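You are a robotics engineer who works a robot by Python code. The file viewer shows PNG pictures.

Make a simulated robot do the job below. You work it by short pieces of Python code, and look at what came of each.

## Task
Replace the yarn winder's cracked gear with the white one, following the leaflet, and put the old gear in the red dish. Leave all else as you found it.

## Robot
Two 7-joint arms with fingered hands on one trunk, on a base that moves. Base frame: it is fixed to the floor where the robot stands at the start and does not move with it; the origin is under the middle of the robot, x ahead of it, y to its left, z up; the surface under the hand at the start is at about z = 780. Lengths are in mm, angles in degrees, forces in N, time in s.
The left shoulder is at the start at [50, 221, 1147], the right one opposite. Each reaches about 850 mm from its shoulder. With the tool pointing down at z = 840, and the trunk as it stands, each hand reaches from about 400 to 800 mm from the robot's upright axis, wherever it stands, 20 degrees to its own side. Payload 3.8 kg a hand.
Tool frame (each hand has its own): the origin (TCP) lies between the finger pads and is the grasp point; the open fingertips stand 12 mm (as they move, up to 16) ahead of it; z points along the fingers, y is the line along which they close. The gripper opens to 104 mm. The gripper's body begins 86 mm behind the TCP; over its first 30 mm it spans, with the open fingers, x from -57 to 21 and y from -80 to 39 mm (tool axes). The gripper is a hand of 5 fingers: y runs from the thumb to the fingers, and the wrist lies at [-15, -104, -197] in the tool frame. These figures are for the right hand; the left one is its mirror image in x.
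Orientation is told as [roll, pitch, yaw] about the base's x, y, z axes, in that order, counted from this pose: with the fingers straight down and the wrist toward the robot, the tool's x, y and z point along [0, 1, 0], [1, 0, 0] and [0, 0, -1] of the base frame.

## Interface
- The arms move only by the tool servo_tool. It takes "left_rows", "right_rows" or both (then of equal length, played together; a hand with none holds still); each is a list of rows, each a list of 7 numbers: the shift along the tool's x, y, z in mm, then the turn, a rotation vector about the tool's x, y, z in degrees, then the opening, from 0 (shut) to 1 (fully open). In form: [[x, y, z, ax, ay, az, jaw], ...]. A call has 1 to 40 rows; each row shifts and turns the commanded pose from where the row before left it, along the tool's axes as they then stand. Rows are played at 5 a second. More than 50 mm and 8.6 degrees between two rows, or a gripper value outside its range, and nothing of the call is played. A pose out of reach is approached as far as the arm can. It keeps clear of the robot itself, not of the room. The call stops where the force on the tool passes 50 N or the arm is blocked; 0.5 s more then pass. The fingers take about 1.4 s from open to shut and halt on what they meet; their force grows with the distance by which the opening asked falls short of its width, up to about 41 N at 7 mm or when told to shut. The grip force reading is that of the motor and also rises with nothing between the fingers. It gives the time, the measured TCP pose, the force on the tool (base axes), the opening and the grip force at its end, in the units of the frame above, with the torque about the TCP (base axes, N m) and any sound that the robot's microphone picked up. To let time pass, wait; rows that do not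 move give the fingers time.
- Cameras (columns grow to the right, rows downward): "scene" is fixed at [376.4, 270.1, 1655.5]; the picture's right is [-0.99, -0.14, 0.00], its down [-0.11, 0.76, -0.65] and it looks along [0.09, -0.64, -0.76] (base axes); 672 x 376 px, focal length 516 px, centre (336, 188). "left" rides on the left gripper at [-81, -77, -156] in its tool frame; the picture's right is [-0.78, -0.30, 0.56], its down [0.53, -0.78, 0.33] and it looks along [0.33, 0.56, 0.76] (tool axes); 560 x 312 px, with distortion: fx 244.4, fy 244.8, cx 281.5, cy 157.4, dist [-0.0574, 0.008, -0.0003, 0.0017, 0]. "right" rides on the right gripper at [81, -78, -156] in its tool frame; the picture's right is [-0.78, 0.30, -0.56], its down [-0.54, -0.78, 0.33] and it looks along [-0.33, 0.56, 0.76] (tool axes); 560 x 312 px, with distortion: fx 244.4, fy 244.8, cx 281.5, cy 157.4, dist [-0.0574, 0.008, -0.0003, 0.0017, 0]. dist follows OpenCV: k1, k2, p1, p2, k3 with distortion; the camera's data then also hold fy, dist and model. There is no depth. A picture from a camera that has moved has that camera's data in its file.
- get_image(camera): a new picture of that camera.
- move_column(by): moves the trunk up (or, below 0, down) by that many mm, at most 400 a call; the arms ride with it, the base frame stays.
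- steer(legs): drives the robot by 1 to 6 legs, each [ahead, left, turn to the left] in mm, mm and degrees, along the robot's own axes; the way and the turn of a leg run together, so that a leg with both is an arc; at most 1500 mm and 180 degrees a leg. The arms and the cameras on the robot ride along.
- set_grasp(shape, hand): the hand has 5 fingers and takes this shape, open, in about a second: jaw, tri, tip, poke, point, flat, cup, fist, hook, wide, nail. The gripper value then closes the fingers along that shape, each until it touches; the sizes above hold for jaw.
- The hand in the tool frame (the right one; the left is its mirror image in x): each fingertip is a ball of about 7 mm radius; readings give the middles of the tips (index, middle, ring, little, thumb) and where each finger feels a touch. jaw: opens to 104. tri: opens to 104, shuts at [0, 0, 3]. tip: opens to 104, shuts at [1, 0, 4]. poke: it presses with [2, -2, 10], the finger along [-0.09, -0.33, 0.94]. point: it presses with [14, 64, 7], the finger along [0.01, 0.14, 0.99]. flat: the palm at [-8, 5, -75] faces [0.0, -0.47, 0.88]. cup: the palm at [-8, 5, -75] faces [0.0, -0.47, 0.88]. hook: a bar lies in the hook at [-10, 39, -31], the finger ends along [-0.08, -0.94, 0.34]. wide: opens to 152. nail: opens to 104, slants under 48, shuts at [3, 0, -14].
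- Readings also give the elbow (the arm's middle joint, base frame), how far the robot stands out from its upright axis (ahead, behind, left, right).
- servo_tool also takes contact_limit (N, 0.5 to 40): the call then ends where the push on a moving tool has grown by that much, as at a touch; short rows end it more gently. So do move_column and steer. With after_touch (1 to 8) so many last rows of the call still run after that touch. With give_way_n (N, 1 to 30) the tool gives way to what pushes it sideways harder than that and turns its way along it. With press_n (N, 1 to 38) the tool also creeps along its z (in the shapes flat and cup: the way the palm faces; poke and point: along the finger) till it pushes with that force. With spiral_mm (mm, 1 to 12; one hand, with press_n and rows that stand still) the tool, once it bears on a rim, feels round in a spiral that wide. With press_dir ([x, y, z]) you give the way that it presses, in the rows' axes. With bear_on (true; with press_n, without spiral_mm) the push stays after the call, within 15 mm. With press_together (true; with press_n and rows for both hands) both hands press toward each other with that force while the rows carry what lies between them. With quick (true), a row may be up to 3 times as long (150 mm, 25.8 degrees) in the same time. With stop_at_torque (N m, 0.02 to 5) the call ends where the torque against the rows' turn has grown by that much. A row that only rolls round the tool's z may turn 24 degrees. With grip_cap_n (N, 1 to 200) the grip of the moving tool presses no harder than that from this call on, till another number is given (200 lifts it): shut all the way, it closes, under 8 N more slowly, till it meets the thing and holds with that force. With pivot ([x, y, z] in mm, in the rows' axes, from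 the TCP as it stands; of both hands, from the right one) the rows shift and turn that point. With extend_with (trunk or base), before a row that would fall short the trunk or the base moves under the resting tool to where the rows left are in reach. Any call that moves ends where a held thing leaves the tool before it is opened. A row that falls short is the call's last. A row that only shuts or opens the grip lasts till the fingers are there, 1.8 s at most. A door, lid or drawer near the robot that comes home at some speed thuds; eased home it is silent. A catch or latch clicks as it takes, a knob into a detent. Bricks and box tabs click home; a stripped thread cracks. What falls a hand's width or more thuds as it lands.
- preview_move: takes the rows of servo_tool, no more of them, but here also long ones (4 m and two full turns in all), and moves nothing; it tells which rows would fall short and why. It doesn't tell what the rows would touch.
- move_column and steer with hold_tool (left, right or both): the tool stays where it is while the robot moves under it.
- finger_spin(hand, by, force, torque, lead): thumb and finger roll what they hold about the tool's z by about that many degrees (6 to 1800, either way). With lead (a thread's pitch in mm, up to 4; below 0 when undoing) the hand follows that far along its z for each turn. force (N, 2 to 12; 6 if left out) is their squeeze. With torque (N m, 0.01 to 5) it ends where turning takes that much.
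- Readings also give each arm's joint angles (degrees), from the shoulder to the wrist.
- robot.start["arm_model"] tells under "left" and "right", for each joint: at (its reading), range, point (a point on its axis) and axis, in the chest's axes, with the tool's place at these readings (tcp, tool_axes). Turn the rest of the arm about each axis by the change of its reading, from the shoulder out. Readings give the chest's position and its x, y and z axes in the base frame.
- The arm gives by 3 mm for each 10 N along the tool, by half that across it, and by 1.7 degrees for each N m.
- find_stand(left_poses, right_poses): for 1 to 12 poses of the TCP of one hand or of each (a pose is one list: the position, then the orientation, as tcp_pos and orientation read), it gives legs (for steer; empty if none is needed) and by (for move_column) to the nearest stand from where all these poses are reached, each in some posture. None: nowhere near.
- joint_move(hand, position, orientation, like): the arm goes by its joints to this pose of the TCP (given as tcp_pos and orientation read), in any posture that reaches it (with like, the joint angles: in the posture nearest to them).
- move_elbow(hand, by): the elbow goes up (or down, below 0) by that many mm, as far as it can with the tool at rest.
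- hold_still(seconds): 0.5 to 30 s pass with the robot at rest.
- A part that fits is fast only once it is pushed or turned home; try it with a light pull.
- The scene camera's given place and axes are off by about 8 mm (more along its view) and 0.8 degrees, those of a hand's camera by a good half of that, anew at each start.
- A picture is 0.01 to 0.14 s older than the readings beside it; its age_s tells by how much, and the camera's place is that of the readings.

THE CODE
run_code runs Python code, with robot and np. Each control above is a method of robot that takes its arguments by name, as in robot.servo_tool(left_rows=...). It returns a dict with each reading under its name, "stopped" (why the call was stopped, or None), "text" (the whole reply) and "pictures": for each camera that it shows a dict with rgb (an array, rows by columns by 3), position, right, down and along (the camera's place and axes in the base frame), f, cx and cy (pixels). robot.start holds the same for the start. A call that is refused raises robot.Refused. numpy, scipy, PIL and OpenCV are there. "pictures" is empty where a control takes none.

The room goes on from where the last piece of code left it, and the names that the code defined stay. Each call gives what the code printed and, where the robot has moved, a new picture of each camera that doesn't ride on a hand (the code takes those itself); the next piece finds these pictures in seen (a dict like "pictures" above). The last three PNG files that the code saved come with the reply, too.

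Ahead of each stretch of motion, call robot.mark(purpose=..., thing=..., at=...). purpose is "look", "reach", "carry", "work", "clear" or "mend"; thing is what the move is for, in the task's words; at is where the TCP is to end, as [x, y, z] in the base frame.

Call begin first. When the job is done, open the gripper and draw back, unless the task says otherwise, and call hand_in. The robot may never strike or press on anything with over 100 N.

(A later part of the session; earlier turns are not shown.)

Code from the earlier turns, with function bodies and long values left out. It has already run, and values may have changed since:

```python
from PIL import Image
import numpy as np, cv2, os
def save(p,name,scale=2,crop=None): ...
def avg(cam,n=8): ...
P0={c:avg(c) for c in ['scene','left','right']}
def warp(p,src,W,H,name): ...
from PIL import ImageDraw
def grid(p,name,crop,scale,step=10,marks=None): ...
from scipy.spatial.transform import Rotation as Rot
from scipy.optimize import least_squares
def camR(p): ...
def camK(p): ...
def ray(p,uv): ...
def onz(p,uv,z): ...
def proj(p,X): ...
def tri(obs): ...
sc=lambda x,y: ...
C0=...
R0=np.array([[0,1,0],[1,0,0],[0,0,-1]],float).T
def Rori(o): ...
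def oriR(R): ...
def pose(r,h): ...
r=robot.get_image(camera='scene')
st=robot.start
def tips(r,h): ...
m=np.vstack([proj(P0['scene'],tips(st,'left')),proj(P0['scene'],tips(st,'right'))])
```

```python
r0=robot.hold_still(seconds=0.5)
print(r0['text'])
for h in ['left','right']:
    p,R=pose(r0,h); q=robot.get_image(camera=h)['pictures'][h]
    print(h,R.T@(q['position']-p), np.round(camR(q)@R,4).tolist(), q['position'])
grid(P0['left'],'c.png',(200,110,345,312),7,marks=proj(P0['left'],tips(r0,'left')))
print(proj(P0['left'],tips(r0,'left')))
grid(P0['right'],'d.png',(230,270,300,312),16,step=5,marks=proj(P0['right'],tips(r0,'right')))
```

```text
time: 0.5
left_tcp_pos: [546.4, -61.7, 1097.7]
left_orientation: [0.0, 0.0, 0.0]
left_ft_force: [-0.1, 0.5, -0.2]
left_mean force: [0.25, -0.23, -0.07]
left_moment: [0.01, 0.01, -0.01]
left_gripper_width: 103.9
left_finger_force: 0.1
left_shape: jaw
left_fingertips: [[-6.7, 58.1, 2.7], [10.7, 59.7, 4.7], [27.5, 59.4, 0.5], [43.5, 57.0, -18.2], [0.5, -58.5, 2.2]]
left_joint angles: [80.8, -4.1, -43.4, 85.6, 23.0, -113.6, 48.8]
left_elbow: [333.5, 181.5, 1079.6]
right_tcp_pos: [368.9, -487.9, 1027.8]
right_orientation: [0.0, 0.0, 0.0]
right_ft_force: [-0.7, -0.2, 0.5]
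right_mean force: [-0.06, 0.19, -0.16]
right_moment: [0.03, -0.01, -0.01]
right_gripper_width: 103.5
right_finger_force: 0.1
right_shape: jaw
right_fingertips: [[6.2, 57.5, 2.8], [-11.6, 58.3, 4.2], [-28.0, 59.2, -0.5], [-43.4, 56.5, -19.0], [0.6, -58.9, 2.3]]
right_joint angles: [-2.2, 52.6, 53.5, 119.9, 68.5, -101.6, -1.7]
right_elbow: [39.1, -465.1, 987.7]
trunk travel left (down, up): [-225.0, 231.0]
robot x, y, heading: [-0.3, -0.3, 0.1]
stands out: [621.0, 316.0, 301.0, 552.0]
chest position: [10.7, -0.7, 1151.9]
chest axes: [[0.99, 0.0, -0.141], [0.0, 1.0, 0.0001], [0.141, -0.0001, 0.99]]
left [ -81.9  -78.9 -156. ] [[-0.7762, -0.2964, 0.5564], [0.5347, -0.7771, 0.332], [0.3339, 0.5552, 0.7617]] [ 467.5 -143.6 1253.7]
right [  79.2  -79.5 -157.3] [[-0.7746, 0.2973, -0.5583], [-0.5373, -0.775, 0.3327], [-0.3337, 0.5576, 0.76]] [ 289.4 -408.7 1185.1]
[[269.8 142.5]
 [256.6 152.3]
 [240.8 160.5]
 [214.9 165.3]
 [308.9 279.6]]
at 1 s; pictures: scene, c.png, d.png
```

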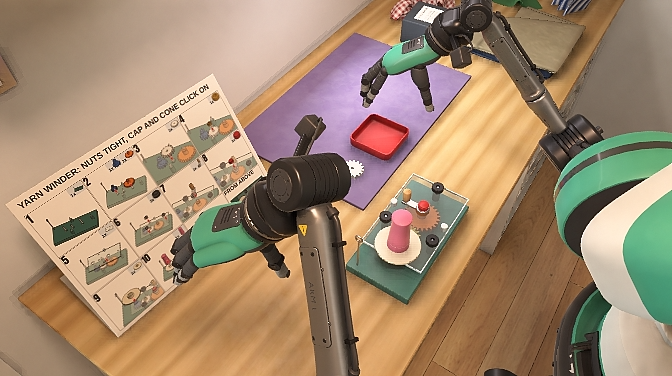

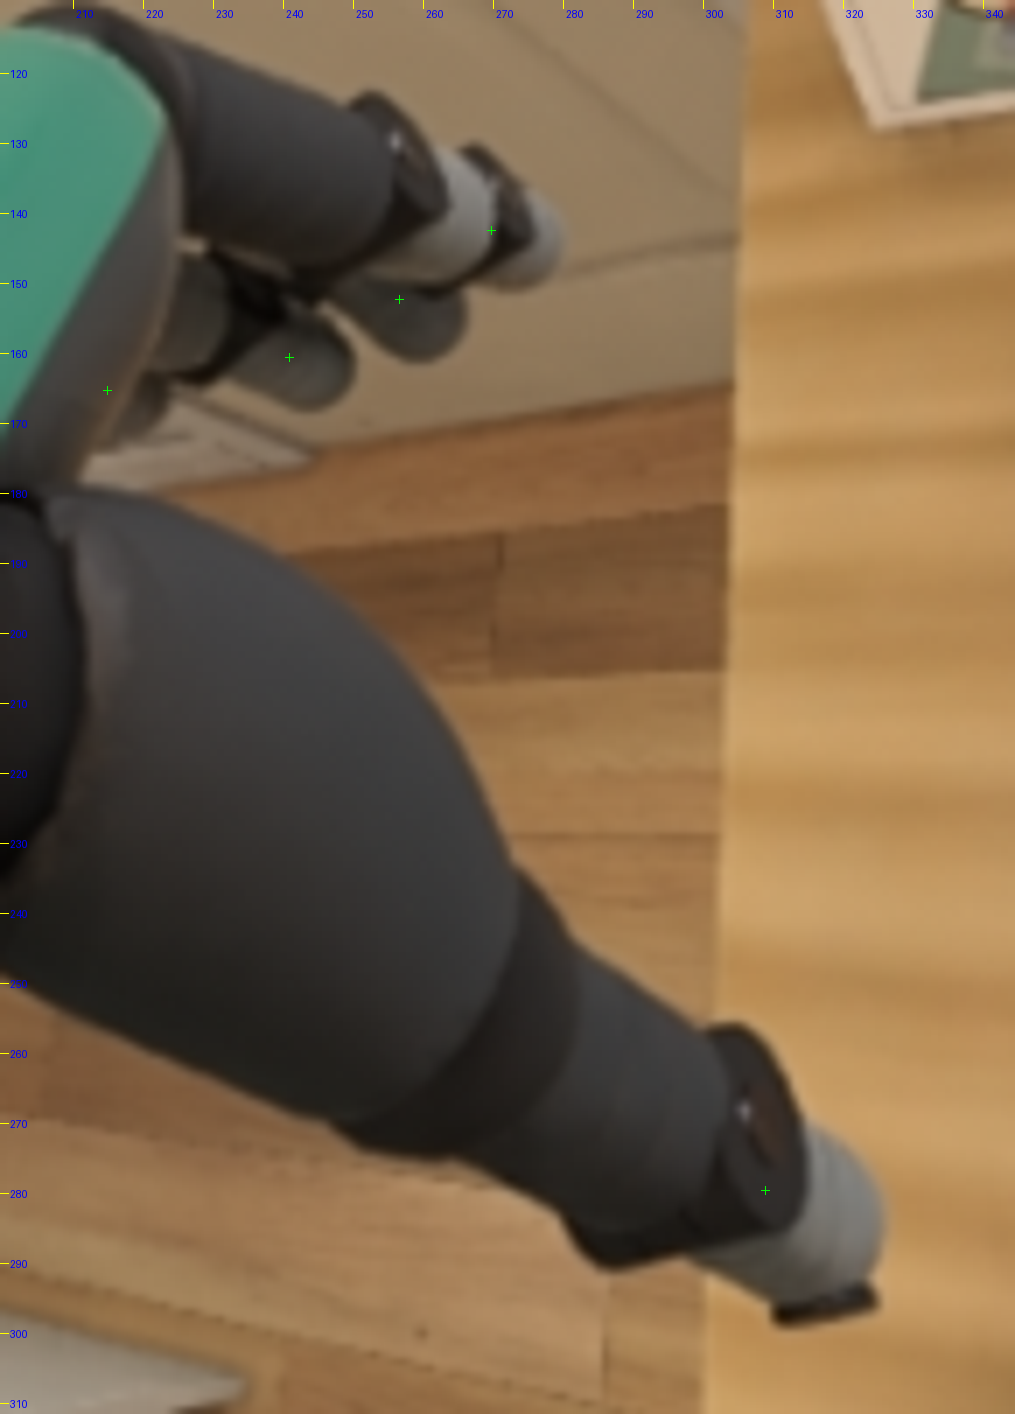

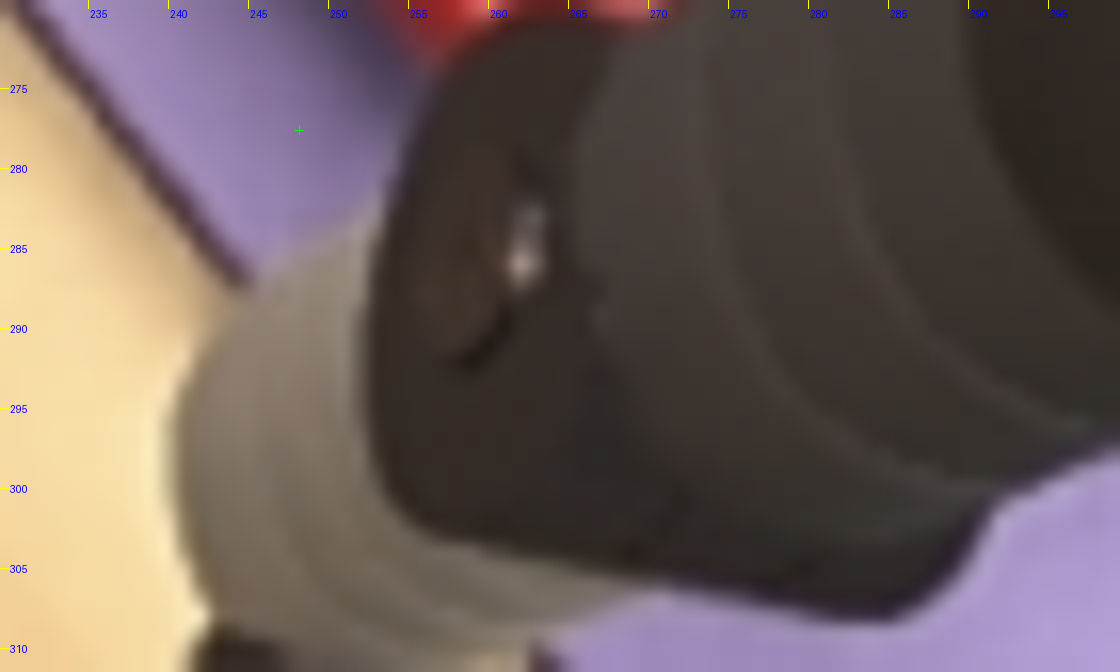

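```python
for c in P0: P0[c]['cam']=c
CAL={c:np.zeros(6) for c in ['scene','left','right']}
def cor(p,cal=None):
    cal=CAL[p['cam']] if cal is None else cal
    R=camR(p); q=dict(p)
    q['position']=np.array(p['position'],float)+R.T@cal[3:6]
    R2=Rot.from_rotvec(np.radians(cal[:3])).as_matrix()@R
    q['right'],q['down'],q['along']=R2
    return q
def fproj(p,X):
    Y=(np.atleast_2d(X)-p['position'])@np.array([p['right'],p['down'],p['along']]).T
    x=Y[:,0]/Y[:,2];y=Y[:,1]/Y[:,2]
    if 'dist' in p:
        k1,k2,p1,p2,k3=p['dist'];r2=x*x+y*y;s=1+k1*r2+k2*r2*r2
        x,y=x*s+2*p1*x*y+p2*(r2+2*x*x),y*s+p1*(r2+2*y*y)+2*p2*x*y
    return np.c_[p['cx']+p['f']*x,p['cy']+p.get('fy',p['f'])*y]
OBS=[]  # (pic,name or xyz,uv,sigma)
ZPRI={'mat':(782,2),'leafL':(780,2)}
PTS={}
for k,(a,b) in C0.items():
    if k in('leafc','matc2'): continue
    s=1.2 if k=='cone' else 0.5
    OBS+= [(P0['scene'],k,a,s),(P0['right'],k,b,s)]
tr,tl=tips(r0,'right'),tips(r0,'left')
for i,uv in enumerate([(296,144),(310.5,155),(327.3,162.5),(356,167.5),(252.7,297.5)]): OBS.append((P0['right'],tr[i],uv,1.5))
for i,uv in [(0,(272.7,143.7)),(1,(259.2,154)),(2,(243.2,161.2)),(3,(215.5,166.5)),(4,(313.8,283))]: OBS.append((P0['left'],tl[i],uv,1.5))
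OBS+=[(P0['scene'],tl[4],(282.5,272),0.8),(P0['scene'],tr[4],(428.7,107.5),0.6),(P0['scene'],tr[0],(365.7,103.5),0.6)]
OBS+=[(P0['scene'],'leafL',(297/2.5-.5,842/2.5-.5),0.7),(P0['left'],'leafL',(324.3,128),0.7)]
def BA(verbose=True):
    names=sorted({o[1] for o in OBS if isinstance(o[1],str)})
    for n in names:
        if n not in PTS:
            ob=[(cor(o[0]),o[2]) for o in OBS if isinstance(o[1],str) and o[1]==n]
            PTS[n]=tri(ob)[0] if len(ob)>1 else onz(ob[0][0],ob[0][1],ZPRI.get(n,(800,))[0])
    cams=['scene','left','right']
    x0=np.r_[np.concatenate([CAL[c] for c in cams]),np.concatenate([PTS[n] for n in names])]
    sig={'scene':np.array([.8,.8,.8,8,8,16]),'left':np.array([.5,.5,.5,4,4,9]),'right':np.array([.5,.5,.5,4,4,12])}
    ix={n:i for i,n in enumerate(names)}
    def f(x):
        cal={c:x[6*i:6*i+6] for i,c in enumerate(cams)};X=x[18:].reshape(-1,3);res=[];cache={}
        for p,n,uv,s in OBS:
            if id(p) not in cache: cache[id(p)]=cor(p,cal[p['cam']])
            res.append((fproj(cache[id(p)],X[ix[n]] if isinstance(n,str) else n)[0]-uv)/s)
        for c in cams: res.append(cal[c]/sig[c])
        for n,(z,s) in ZPRI.items():
            if n in ix: res.append([(X[ix[n],2]-z)/s])
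        return np.concatenate(res)
    s=least_squares(f,x0,loss='soft_l1',f_scale=2)
    cov=np.linalg.pinv(s.jac.T@s.jac);sd=np.sqrt(np.diag(cov))
    for i,c in enumerate(cams):
        CAL[c]=s.x[6*i:6*i+6]
        print(c,np.round(CAL[c],2).tolist(),np.round(sd[6*i:6*i+6],2).tolist())
    for n in names:
        PTS[n]=s.x[18+3*ix[n]:21+3*ix[n]]
        if verbose: print(n,PTS[n],sd[18+3*ix[n]:21+3*ix[n]])
    rr=f(s.x)[:2*len(OBS)].reshape(-1,2)
    print('rms',np.sqrt((rr**2).mean()))
    for o,e in zip(OBS,rr):
        if np.linalg.norm(e)>2: print(' big',o[0]['cam'],o[1],o[2],e*o[3])
BA()
```

```text
scene [-0.17, 0.28, 0.26, 7.97, -5.62, -2.93] [0.25, 0.25, 0.23, 3.74, 3.85, 3.9]
left [-0.36, -0.22, 0.01, -3.21, 0.17, 2.6] [0.38, 0.36, 0.4, 1.5, 1.63, 1.96]
right [0.5, 0.3, -0.49, -3.13, -4.39, 17.57] [0.37, 0.35, 0.26, 1.36, 1.43, 1.41]
basec [ 431.6 -269.6  797.5] [1.5 2.  2.5]
cap [ 293.5 -401.6  847.6] [1.2 1.5 2.4]
cone [ 336.4 -308.4  916.7] [1.2 1.7 2.8]
cov1 [ 317.8 -504.2  824.1] [1.3 2.2 3.4]
cov2 [ 408.1 -312.3  823.7] [1.4 1.8 2.3]
crank [ 329.1 -418.5  861.2] [1.1 1.5 2.4]
guide [ 410.5 -271.6  798. ] [1.5 1.9 2.5]
knob1 [ 353.4 -409.1  838.7] [1.2 1.6 2.4]
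knob2 [ 250.4 -360.8  839.3] [1.3 1.6 2.4]
leafL [816.7 -67.6 780.5] [3.3 2.6 2. ]
mat [ 415.7 -421.1  782. ] [1.5 1.9 1.8]
nutA [ 366.6 -369.5  836.4] [1.2 1.6 2.3]
nutB [ 272.2 -325.3  836.2] [1.3 1.6 2.3]
nutC [ 265.8 -462.6  835.5] [1.3 1.8 3. ]
ring [ 410.  -272.3  886.2] [1.2 1.6 1.9]
wg [ 453.8 -525.4  796. ] [1.8 2.5 3.5]
rms 0.2930716510583096
at 1 s; pictures: none, as the robot has not moved
```

```python
S=cor(P0['scene']);Rr=cor(P0['right'])
for k,uv,z in [('cov1',sc(628,108),824),('cov2',sc(218,645),824),('cov3',sc(1070,318),824),('cov4',sc(685,903),824),('b1',sc(92,835),798),('b2',sc(578,1125),798),('b2low',sc(578,1155),780),('b3',sc(1072,372),798),('b4',sc(618,157),798),('dish',(948/2.5,340/2.5),800),('edge1',(1020/2.5,936/2.5),780),('edge2',(1375/2.5,320/2.5),780),('tc',(46/2.5,747/2.5),780),('mat3',(1178/2.5,188/2.5),782),('mat4',(888/2.5,83/2.5),782),('leg',(1228/2.5,637/2.5),0),('leg',(1200/2.5,622/2.5),0)]:
    print(k,onz(S,uv,z))
print('leafR',onz(Rr,(224,107.5),780),'mat2',onz(Rr,(303.5,101),782))
def ortho(p,cen,z,size,ang,name=None,res=0.25,marks=None):
    # picture up = direction ang (deg), right = ang-90
    a=np.radians(ang);up=np.array([np.cos(a),np.sin(a)]);rt=np.array([np.sin(a),-np.cos(a)])
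    W,H=int(size[0]/res),int(size[1]/res)
    gx,gy=np.meshgrid((np.arange(W)-W/2)*res,(H/2-np.arange(H))*res)
    XY=np.array(cen[:2])+gx[...,None]*rt+gy[...,None]*up
    uv=fproj(p,np.c_[XY.reshape(-1,2),np.full(W*H,z)]).reshape(H,W,2).astype(np.float32)
    o=cv2.remap(p['rgb'],uv[...,0],uv[...,1],cv2.INTER_CUBIC)
    im=Image.fromarray(o);d=ImageDraw.Draw(im)
    stp=10 if size[0]<400 else 50
    if size[0]<=100: stp=5
    for t in range(-int(size[0]/2/stp)*stp,int(size[0]/2)+1,stp):
        x=W/2+t/res;d.line([x,0,x,8],fill=(255,255,0));d.text((x+2,8),str(t),fill=(0,0,255))
    for t in range(-int(size[1]/2/stp)*stp,int(size[1]/2)+1,stp):
        y=H/2-t/res;d.line([0,y,8,y],fill=(255,255,0));d.text((10,y-5),str(t),fill=(0,0,255))
    for m in ([] if marks is None else marks):
        v=np.array(m[:2])-cen[:2];x=W/2+v@rt/res;y=H/2-v@up/res
        d.line([x-5,y,x+5,y],fill=(0,255,0));d.line([x,y-5,x,y+5],fill=(0,255,0))
        if len(m)>3: r=m[3]/res;d.ellipse([x-r,y-r,x+r,y+r],outline=(0,255,0))
    if name: im.save(name)
    return im
v=PTS['cov2']-PTS['cov1'];ANG=np.degrees(np.arctan2(v[1],v[0]))-90;print(ANG,np.linalg.norm(v))
ortho(Rr,np.array([315,-370,0]),803,(320,200),ANG,'a.png')
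ortho(S,np.array([315,-370,0]),824,(320,200),ANG,'b.png')
ortho(S,np.array([450,-400,0]),782,(1400,900),ANG,'c.png',res=1)
```

```text
cov1 [ 317.3 -504.2  824. ]
cov2 [ 406.7 -311.6  824. ]
cov3 [ 199.2 -447.5  824. ]
cov4 [ 290.3 -255.7  824. ]
b1 [ 431.6 -269.4  798. ]
b2 [ 309.6 -208.7  798. ]
b2low [ 307.8 -210.8  780. ]
b3 [ 193.6 -451.   798. ]
b4 [ 317.4 -509.3  798. ]
dish [ 402.4 -633.6  800. ]
edge1 [297.3 -77.7 780. ]
edge2 [ -13.3 -746.5  780. ]
tc [1035.9 -110.7  780. ]
mat3 [ 177.  -928.6  782. ]
mat4 [  517.2 -1082.1   782. ]
leg [ -50.5 -887.6    0. ]
leg [  -9.2 -908.8    0. ]
leafR [ 604.  -429.2  780. ] mat2 [ 762.2 -581.9  782. ]
-25.191663819398244 212.05790114777076
at 1 s; pictures: a.png, b.png, c.png
```

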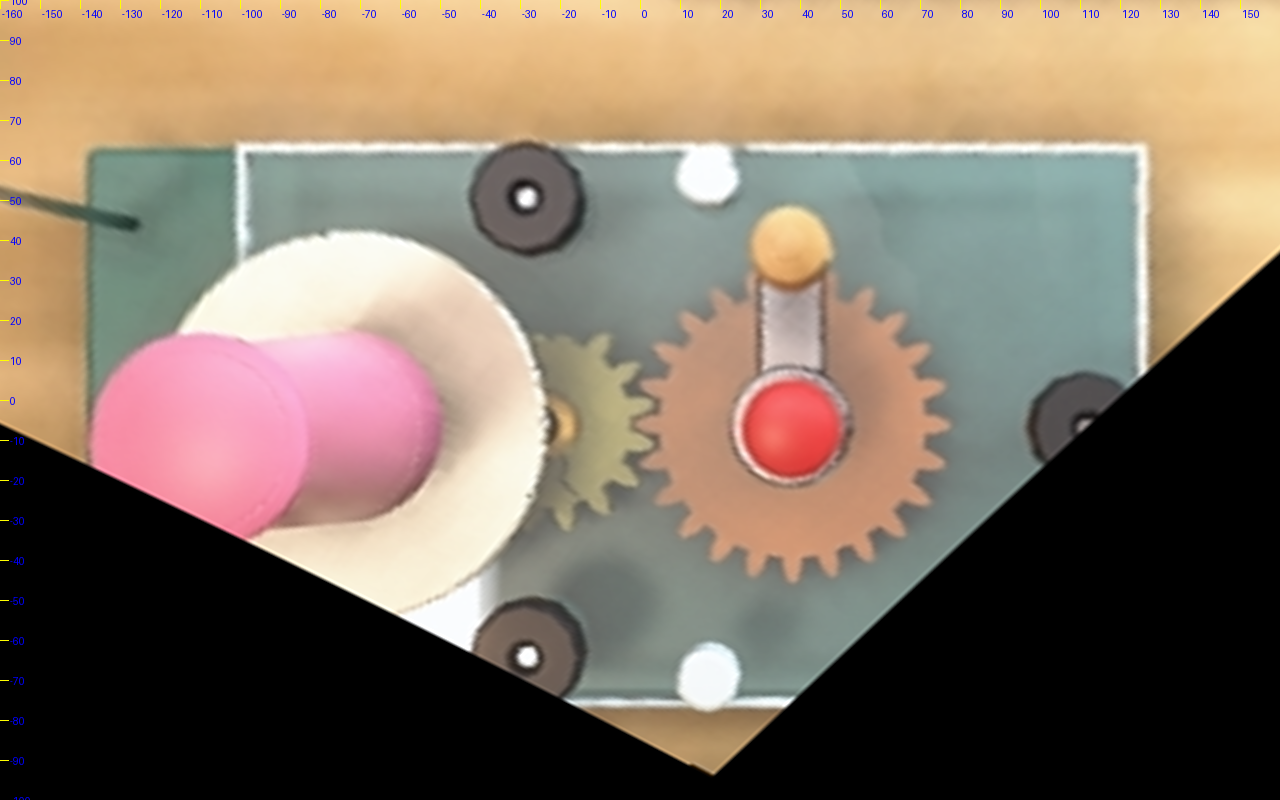

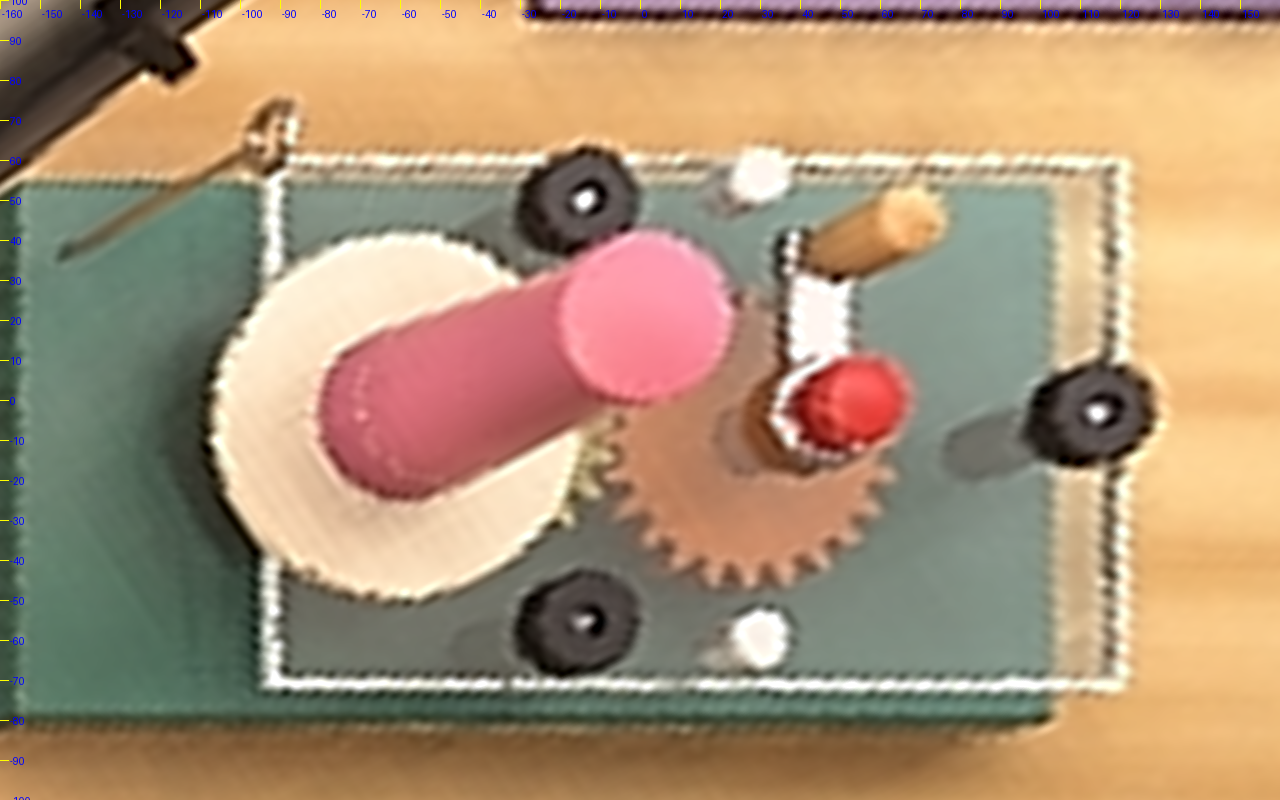

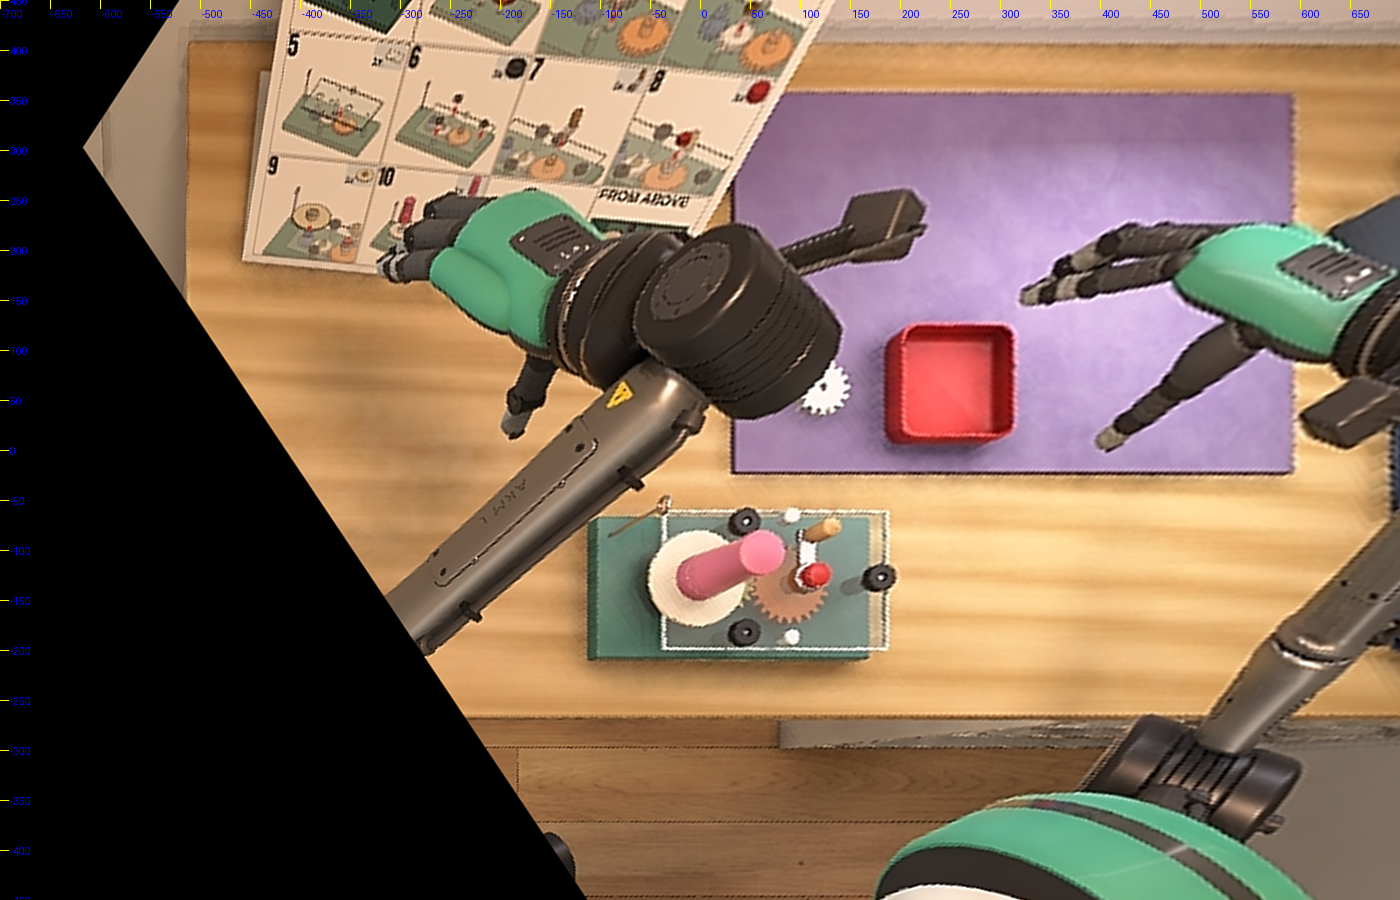

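```python
ANG=-25.1
eb=np.array([np.cos(np.radians(ANG)),np.sin(np.radians(ANG)),0]);ea=np.array([eb[1],-eb[0],0]);ez=np.array([0,0,1.])
WO=np.array([315,-370,0.])
def W(a,b,z): return WO+a*ea+b*eb+z*ez
def toW(X): d=np.array(X[:3])-WO; return np.array([d@ea,d@eb,d[2]])
def RW(yaw=0,pitch=0,roll=0): return Rori([roll,pitch,ANG+yaw])
for k in PTS: print(k,toW(PTS[k]))
AM=robot.start['arm_model']
def fk(h,q):
    m=AM[h];R=np.eye(3);t=np.zeros(3);pts=[]
    for i in range(7):
        a=np.array(m['axis'][i]);p=np.array(m['point'][i]);pts.append(R@p+t)
        Ri=Rot.from_rotvec(a/np.linalg.norm(a)*np.radians(q[i]-m['at'][i])).as_matrix()
        t=R@(p-Ri@p)+t;R=R@Ri
    return R@np.array(m['tcp'])+t,R@np.array(m['tool_axes']).T,np.array(pts)
def ik(h,p,R,chestp,chestR,q0=None):
    pl=chestR.T@(p-chestp);Rl=chestR.T@R;rg=np.array(AM[h]['range']);mid=rg.mean(1);hw=(rg[:,1]-rg[:,0])/2
    def f(q):
        a,b,_=fk(h,q);return np.r_[a-pl,Rot.from_matrix(b@Rl.T).as_rotvec()*200,3*((q-mid)/hw)**3]
    q0=np.array([30,40,0,90,0,-60,0.]) if q0 is None else q0
    s=least_squares(f,q0,bounds=(rg[:,0],rg[:,1]))
    return s.x,np.linalg.norm(s.fun[:6]),np.minimum(s.x-rg[:,0],rg[:,1]-s.x).min(),fk(h,s.x)[2]@chestR.T+chestp
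cR0=np.array(r0['chest axes']).T
tests=[('right',W(-65,-6,960),RW(50)),('right',W(-65,-6,835),RW(50)),('right',W(-25,-58,830),RW(50)),('right',W(-25,-58,830),RW(0)),('right',W(104,-6,830),RW(0)),('right',W(37,-6,840),RW(90)),('right',W(200,-50,790),RW(50)),('right',W(300,50,790),RW(50)),('right',W(80,190,790),RW(0)),
('left',W(-125,-40,805),RW(-70,-25)),('left',W(18,-6,825),RW(0)),('left',W(-220,20,900),RW(0))]
for (x,y,hd,dz) in [(0,0,-25,0),(0,0,-40,0),(-60,20,-35,0),(-90,-30,-30,0),(-110,-60,-25,0)]:
    Rz=Rot.from_euler('z',hd,degrees=True).as_matrix();cp=np.array([x,y,dz])+Rz@np.array([10.7,0,1151.9]);cR=Rz@cR0
    print('stand',x,y,hd,dz)
    for h,p,R in tests:
        q,e,mg,pts=ik(h,p,R,cp,cR);print('  ',h,toW(p),'err %.1f margin %.0f'%(e,mg),q.round(),'elbow',(Rz.T@(pts[3]-[x,y,0])).round())
```

```text
basec [-140.3   63.   797.5]
cap [ 37.7  -6.1 847.6]
cone [-64.9  -6.8 916.7]
cov1 [120.3  59.5 824.1]
cov2 [-91.7  59.8 823.7]
crank [ 37.9  33.3 861.2]
guide [-129.6   44.8  798. ]
knob1 [ 19.1  51.4 838.7]
knob2 [ 19.1 -62.4 839.3]
leafL [-486.7  326.   780.5]
mat [  3.6 112.8 782. ]
nutA [-22.3  46.6 836.4]
nutB [-22.3 -57.7 836.2]
nutC [104.7  -5.2 835.5]
ring [-128.8   44.5  886.2]
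wg [ 81.8 191.6 796. ]
stand 0 0 -25 0
   right [-65.  -6. 960.] err 0.0 margin 17 [ 75.  68. -64. 127.  82. -62.   8.] elbow [ 178. -482. 1107.]
   right [-65.  -6. 835.] err 0.0 margin 21 [ 49.  64. -57. 123.  64. -53.   4.] elbow [ 161. -472. 1044.]
   right [-25. -58. 830.] err 0.0 margin 12 [ 32.  78. -45. 132.  67. -46.   2.] elbow [ 103. -502. 1079.]
   right [-25. -58. 830.] err 0.1 margin 2 [ 47.  70. -66. 142.  25. -75.  74.] elbow [ 136. -487. 1058.]
   right [104.  -6. 830.] err 0.0 margin 15 [ 24.  88. -39. 129.  42. -50.  58.] elbow [  81. -512. 1124.]
   right [ 37.  -6. 840.] err 0.0 margin 41 [ 49.  67. -49. 103. 105. -71. -67.] elbow [ 152. -481. 1057.]
   right [200. -50. 790.] err 0.0 margin 39 [-17.  55.  23. 105.  88. -69. -55.] elbow [   7. -467.  992.]
   right [300.  50. 790.] err 0.0 margin 42 [ 30.  62. -16.  64.  98. -73. -73.] elbow [ 130. -475. 1024.]
   right [ 80. 190. 790.] err 0.0 margin 61 [ 58.  48. -57.  82.  45. -54.  34.] elbow [ 224. -421. 1020.]
   left [-125.  -40.  805.] err 0.0 margin 30 [ 31.  34. -54. 114.  56. -38. -20.] elbow [167. 364. 918.]
   left [ 18.  -6. 825.] err 0.1 margin 9 [ 77. -14. -93.  76.  33. -88.  92.] elbow [ 308.  123. 1047.]
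   left [-220.   20.  900.] err 0.0 margin 24 [ 96.  33. -96. 120.  47. -83.  91.] elbow [ 310.  357. 1133.]
stand 0 0 -40 0
   right [-65.  -6. 960.] err 0.0 margin 30 [ 83.  45. -72. 114.  82. -64.   2.] elbow [ 273. -406. 1098.]
   right [-65.  -6. 835.] err 0.0 margin 34 [ 62.  42. -68. 110.  66. -58.  -4.] elbow [ 246. -396. 1016.]
   right [-25. -58. 830.] err 0.0 margin 23 [ 54.  54. -63. 121.  68. -56.  -6.] elbow [ 198. -443. 1023.]
   right [-25. -58. 830.] err 0.0 margin 13 [ 62.  50. -78. 131.  29. -76.  66.] elbow [ 222. -428. 1029.]
   right [104.  -6. 830.] err 0.0 margin 26 [ 55.  61. -63. 118.  43. -60.  44.] elbow [ 179. -465. 1045.]
   right [ 37.  -6. 840.] err 0.0 margin 39 [ 69.  44. -68.  88. 104. -76. -69.] elbow [ 255. -405. 1045.]
   right [200. -50. 790.] err 0.0 margin 49 [ 32.  62. -33.  95.  93. -62. -54.] elbow [ 135. -472. 1020.]
   right [300.  50. 790.] err 0.0 margin 40 [ 63.  41. -44.  44.  94. -75. -78.] elbow [ 253. -398. 1030.]
   right [ 80. 190. 790.] err 0.0 margin 46 [ 68.  23. -64.  61.  46. -53.  23.] elbow [ 299. -308. 1017.]
   left [-125.  -40.  805.] err 0.0 margin 19 [ 20.  52. -45. 125.  45. -29.  -2.] elbow [110. 438. 958.]
   left [ 18.  -6. 825.] err 0.0 margin 25 [ 86.   3. -99.  90.  42. -90. 107.] elbow [ 336.  209. 1083.]
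   left [-220.   20.  900.] err 0.1 margin 12 [ 93.  54. -95. 132.  45. -89.  96.] elbow [ 245.  439. 1126.]
stand -60 20 -35 0
   right [-65.  -6. 960.] err 0.0 margin 41 [ 83.  42. -71. 103.  83. -64.  -2.] elbow [ 279. -397. 1096.]
   right [-65.  -6. 835.] err 0.0 margin 45 [ 64.  40. -66.  99.  69. -58.  -8.] elbow [ 257. -386. 1019.]
   right [-25. -58. 830.] err 0.0 margin 33 [ 57.  52. -62. 111.  70. -56.  -8.] elbow [ 211. -434. 1024.]
   right [-25. -58. 830.] err 0.0 margin 22 [ 65.  49. -77. 122.  32. -73.  65.] elbow [ 233. -422. 1035.]
   right [104.  -6. 830.] err 0.0 margin 35 [ 58.  58. -63. 109.  45. -60.  43.] elbow [ 194. -456. 1045.]
   right [ 37.  -6. 840.] err 0.0 margin 37 [ 71.  40. -66.  76. 104. -78. -73.] elbow [ 269. -389. 1047.]
   right [200. -50. 790.] err 0.0 margin 52 [ 38.  59. -35.  87.  92. -63. -53.] elbow [ 153. -462. 1015.]
   right [300.  50. 790.] err 1.9 margin 11 [ 75.  29. -29.  13.  77. -77. -90.] elbow [ 301. -350. 1067.]
   right [ 80. 190. 790.] err 0.0 margin 37 [ 74.  15. -64.  39.  52. -47.  14.] elbow [ 318. -272. 1039.]
   left [-125.  -40.  805.] err 0.0 margin 34 [ 28.  41. -44. 110.  65. -35. -25.] elbow [152. 396. 934.]
   left [ 18.  -6. 825.] err 0.0 margin 22 [ 81.  -1. -92.  76.  37. -85.  92.] elbow [ 329.  187. 1061.]
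   left [-220.   20.  900.] err 0.0 margin 27 [ 90.  46. -90. 117.  46. -82.  84.] elbow [ 271.  412. 1116.]
stand -90 -30 -30 0
   right [-65.  -6. 960.] err 0.0 margin 38 [ 85.  41. -72. 106.  78. -64.   8.] elbow [ 283. -393. 1100.]
   right [-65.  -6. 835.] err 0.0 margin 42 [ 64.  39. -67. 102.  63. -58.   2.] elbow [ 259. -382. 1018.]
   right [-25. -58. 830.] err 0.0 margin 29 [ 57.  50. -64. 115.  62. -56.   3.] elbow [ 215. -429. 1021.]
   right [-25. -58. 830.] err 0.0 margin 22 [ 69.  45. -82. 122.  31. -78.  74.] elbow [ 250. -407. 1040.]
   right [104.  -6. 830.] err 0.0 margin 30 [ 59.  59. -66. 114.  40. -64.  53.] elbow [ 193. -457. 1047.]
   right [ 37.  -6. 840.] err 0.0 margin 41 [ 68.  43. -64.  83. 101. -74. -64.] elbow [ 258. -399. 1040.]
   right [200. -50. 790.] err 0.0 margin 46 [ 28.  63. -30.  98.  88. -57. -43.] elbow [ 124. -475. 1019.]
   right [300.  50. 790.] err 0.0 margin 44 [ 57.  46. -38.  52.  91. -71. -68.] elbow [ 227. -419. 1022.]
   right [ 80. 190. 790.] err 0.0 margin 43 [ 71.  20. -63.  50.  45. -51.  26.] elbow [ 308. -295. 1028.]
   left [-125.  -40.  805.] err 0.0 margin 36 [ 25.  39. -36. 108.  76. -43. -40.] elbow [142. 390. 924.]
   left [ 18.  -6. 825.] err 0.0 margin 27 [ 81.   4. -92.  84.  36. -83.  89.] elbow [ 330.  213. 1058.]
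   left [-220.   20.  900.] err 0.0 margin 28 [ 86.  49. -85. 116.  45. -79.  75.] elbow [ 258.  424. 1104.]
stand -110 -60 -25 0
   right [-65.  -6. 960.] err 0.0 margin 37 [ 85.  43. -73. 107.  75. -64.  14.] elbow [ 279. -399. 1102.]
   right [-65.  -6. 835.] err 0.0 margin 40 [ 63.  40. -68. 104.  59. -58.   9.] elbow [ 255. -388. 1019.]
   right [-25. -58. 830.] err 0.0 margin 27 [ 57.  52. -65. 117.  58. -57.  11.] elbow [ 210. -433. 1022.]
   right [-25. -58. 830.] err 0.0 margin 21 [ 71.  45. -85. 123.  30. -82.  81.] elbow [ 255. -405. 1046.]
   right [104.  -6. 830.] err 0.0 margin 27 [ 59.  61. -67. 117.  37. -67.  60.] elbow [ 185. -464. 1052.]
   right [ 37.  -6. 840.] err 0.0 margin 44 [ 65.  46. -62.  88.  99. -71. -59.] elbow [ 243. -413. 1038.]
   right [200. -50. 790.] err 0.0 margin 40 [ 18.  67. -22. 104.  86. -53. -36.] elbow [  97. -486. 1029.]
   right [300.  50. 790.] err 0.0 margin 48 [ 46.  53. -33.  64.  92. -67. -60.] elbow [ 185. -446. 1015.]
   right [ 80. 190. 790.] err 0.0 margin 47 [ 69.  24. -62.  56.  41. -54.  33.] elbow [ 298. -318. 1022.]
   left [-125.  -40.  805.] err 0.0 margin 41 [ 27.  35. -35. 103.  81. -48. -48.] elbow [155. 376. 920.]
   left [ 18.  -6. 825.] err 0.0 margin 27 [ 79.   4. -91.  85.  35. -82.  85.] elbow [ 328.  214. 1053.]
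   left [-220.   20.  900.] err 0.0 margin 32 [ 84.  47. -83. 112.  46. -75.  68.] elbow [ 264.  417. 1098.]
at 1 s; pictures: none, as the robot has not moved
```

```python
LAST=dict(r0)
def upd(r):
    for k,v in r.items():
        if k not in('pictures',): LAST[k]=v
    return r
def show(r,hs=('left','right')):
    print('t',r.get('time'),'stopped:',r.get('stopped'))
    for h in hs:
        if h+'_tcp_pos' in r:
            o=np.array(r[h+'_orientation'])-[0,0,ANG]
            print(' ',h,'W',toW(r[h+'_tcp_pos']),'ori',o,'F',r.get(h+'_ft_force'),r.get(h+'_mean force',''),'M',r.get(h+'_moment'),'w',r.get(h+'_gripper_width'),'gf',r.get(h+'_finger_force'))
    for l in r['text'].split('\n'):
        k=l.split(':')[0]
        if not any(k.endswith(s) for s in ['time','_tcp_pos','_orientation','_ft_force','_mean force','_moment','_gripper_width','_finger_force','_shape','_fingertips','_joint angles','_elbow','(down, up)','heading','stands out','chest position','chest axes']): print('   |',l)
def snap(cam,n=4):
    p=avg(cam,n);p['cam']=cam;p['rd']=dict(LAST);return p
robot.mark(purpose='reach',thing='yarn winder',at=[352,-357,1098])
r=upd(robot.steer(legs=[[-80,-53,-30]]));print(r['text'])
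P1={c:snap(c) for c in ['scene','left','right']}
save(P1['left'],'l.png',2.5);save(P1['right'],'r.png',2.5)
```

```text
time: 2.5
left_tcp_pos: [352.0, -357.2, 1096.7]
left_orientation: [0.1, 0.2, -30.1]
left_ft_force: [-1.1, 0.8, 0.1]
left_moment: [0.0, -0.01, 0.02]
left_gripper_width: 103.4
left_finger_force: 0.1
left_shape: jaw
left_fingertips: [[-6.7, 58.1, 2.7], [10.7, 59.7, 4.7], [27.5, 59.4, 0.5], [43.5, 57.0, -18.2], [0.5, -58.5, 2.2]]
left_joint angles: [80.8, -4.1, -43.4, 85.6, 23.0, -113.7, 48.7]
left_elbow: [291.6, -45.6, 1078.8]
right_tcp_pos: [-15.1, -637.8, 1029.0]
right_orientation: [0.1, 0.0, -30.0]
right_ft_force: [0.3, -0.2, 0.0]
right_moment: [0.0, 0.02, 0.01]
right_gripper_width: 103.7
right_finger_force: 0.0
right_shape: jaw
right_fingertips: [[6.2, 57.5, 2.8], [-11.6, 58.3, 4.2], [-28.0, 59.2, -0.5], [-43.4, 56.5, -19.0], [0.6, -58.9, 2.3]]
right_joint angles: [-2.2, 52.6, 53.5, 119.9, 68.5, -101.6, -1.6]
right_elbow: [-289.9, -454.4, 989.2]
trunk travel left (down, up): [-225.0, 231.0]
robot x, y, heading: [-92.9, -31.7, -30.2]
stands out: [622.0, 380.0, 352.0, 551.0]
chest position: [-78.8, -36.2, 1152.9]
chest axes: [[0.8566, -0.4962, -0.1414], [0.5012, 0.8653, -0.0005], [0.1226, -0.0705, 0.9899]]
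at 3 s; pictures: scene, l.png, r.png
```

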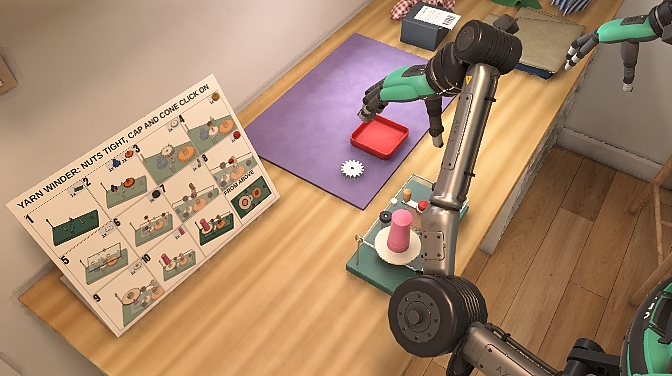

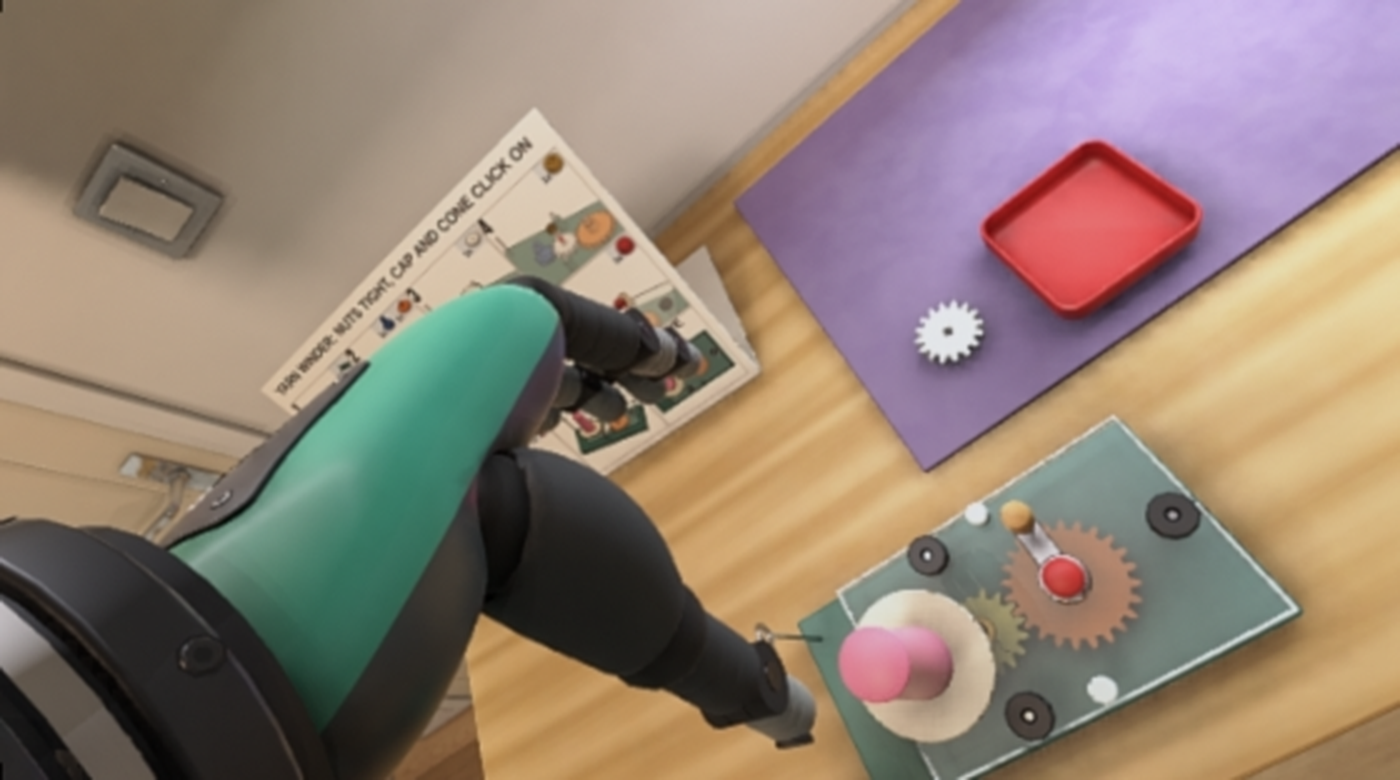

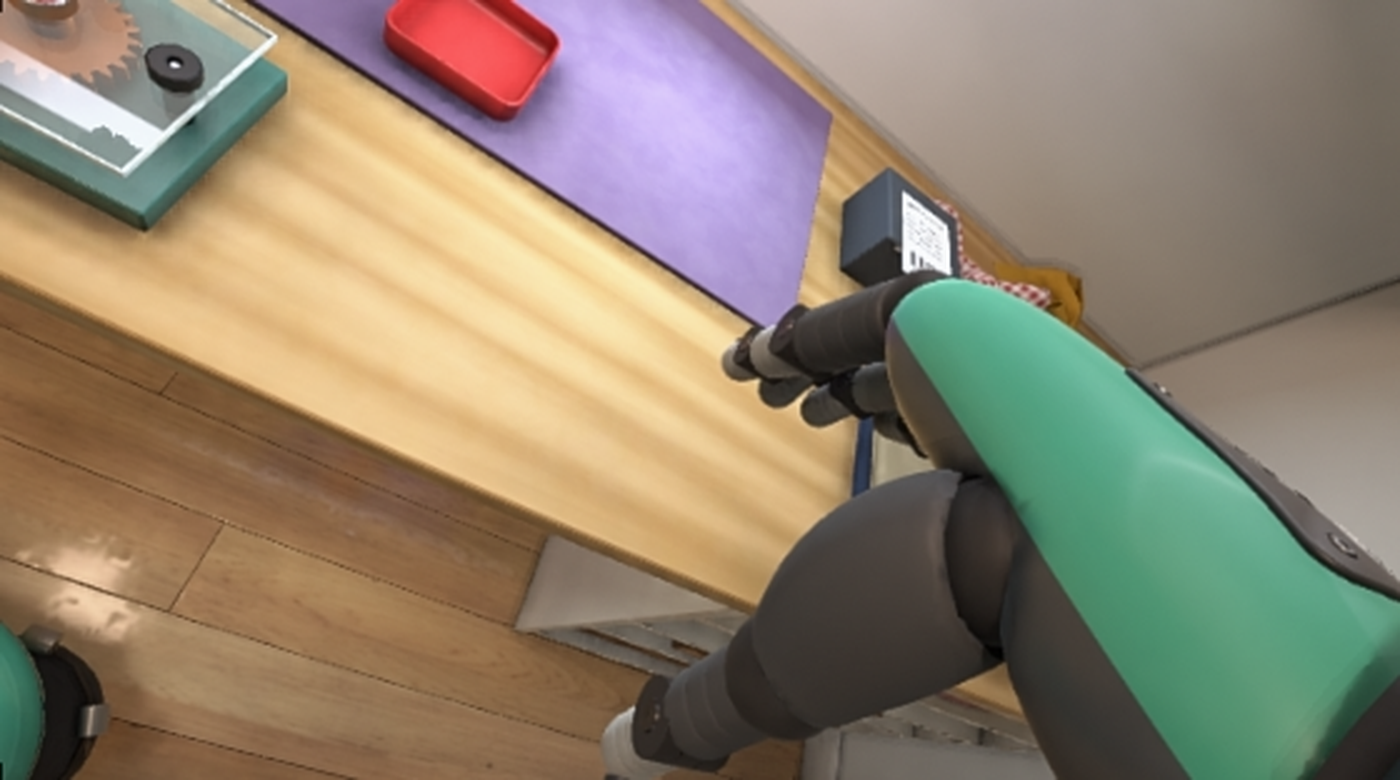

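```python
PTS['cov3']=W(120,-71,824);PTS['cov4']=W(-92,-71,824)
def marks(p,names=None):
    names=list(PTS) if names is None else names
    return fproj(cor(p),np.array([PTS[n] for n in names]))
grid(P1['left'],'a.png',(310,155,530,312),7,marks=marks(P1['left']))
grid(P1['right'],'b.png',(0,0,230,100),7,marks=marks(P1['right']))
grid(P1['left'],'c.png',(280,45,490,195),7,marks=marks(P1['left']))
for c in ['left','right']:
    print(c,dict(zip(PTS,marks(P1[c]).round(1).tolist())))
    p,R=pose(LAST,c);print(R.T@(P1[c]['position']-p),np.round(camR(P1[c])@R,4).tolist())
```

```text
left {'basec': [319.0, 250.3], 'cap': [425.2, 231.4], 'cone': [349.2, 267.7], 'cov1': [445.1, 167.2], 'cov2': [335.1, 237.8], 'crank': [406.0, 206.4], 'guide': [327.8, 256.5], 'knob1': [390.5, 205.9], 'knob2': [441.4, 276.3], 'leafL': [191.1, 224.2], 'mat': [370.1, 189.1], 'nutA': [370.6, 222.7], 'nutB': [412.1, 287.1], 'nutC': [468.5, 206.1], 'ring': [305.7, 255.1], 'wg': [378.7, 133.2], 'cov3': [518.4, 243.8], 'cov4': [377.0, 316.6]}
[ -80.   -79.  -155.6] [[-0.7775, -0.2931, 0.5565], [0.5333, -0.7761, 0.3364], [0.3333, 0.5583, 0.7597]]
right {'basec': [-103.5, -105.5], 'cap': [8.5, -14.9], 'cone': [-221.7, -216.2], 'cov1': [107.9, 14.1], 'cov2': [-63.7, -93.9], 'crank': [30.7, -38.6], 'guide': [-107.5, -94.8], 'knob1': [29.7, -37.8], 'knob2': [-49.9, 3.7], 'leafL': [-547.3, -659.2], 'mat': [56.1, -27.0], 'nutA': [-8.5, -57.1], 'nutB': [-95.2, -23.3], 'nutC': [67.4, 25.6], 'ring': [-235.8, -250.5], 'wg': [130.0, -23.7], 'cov3': [46.0, 68.9], 'cov4': [-234.4, -74.2]}
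[  80.   -78.  -154.6] [[-0.7748, 0.2964, -0.5584], [-0.5358, -0.7766, 0.3312], [-0.3355, 0.5558, 0.7606]]
at 3 s; pictures: a.png, b.png, c.png
```

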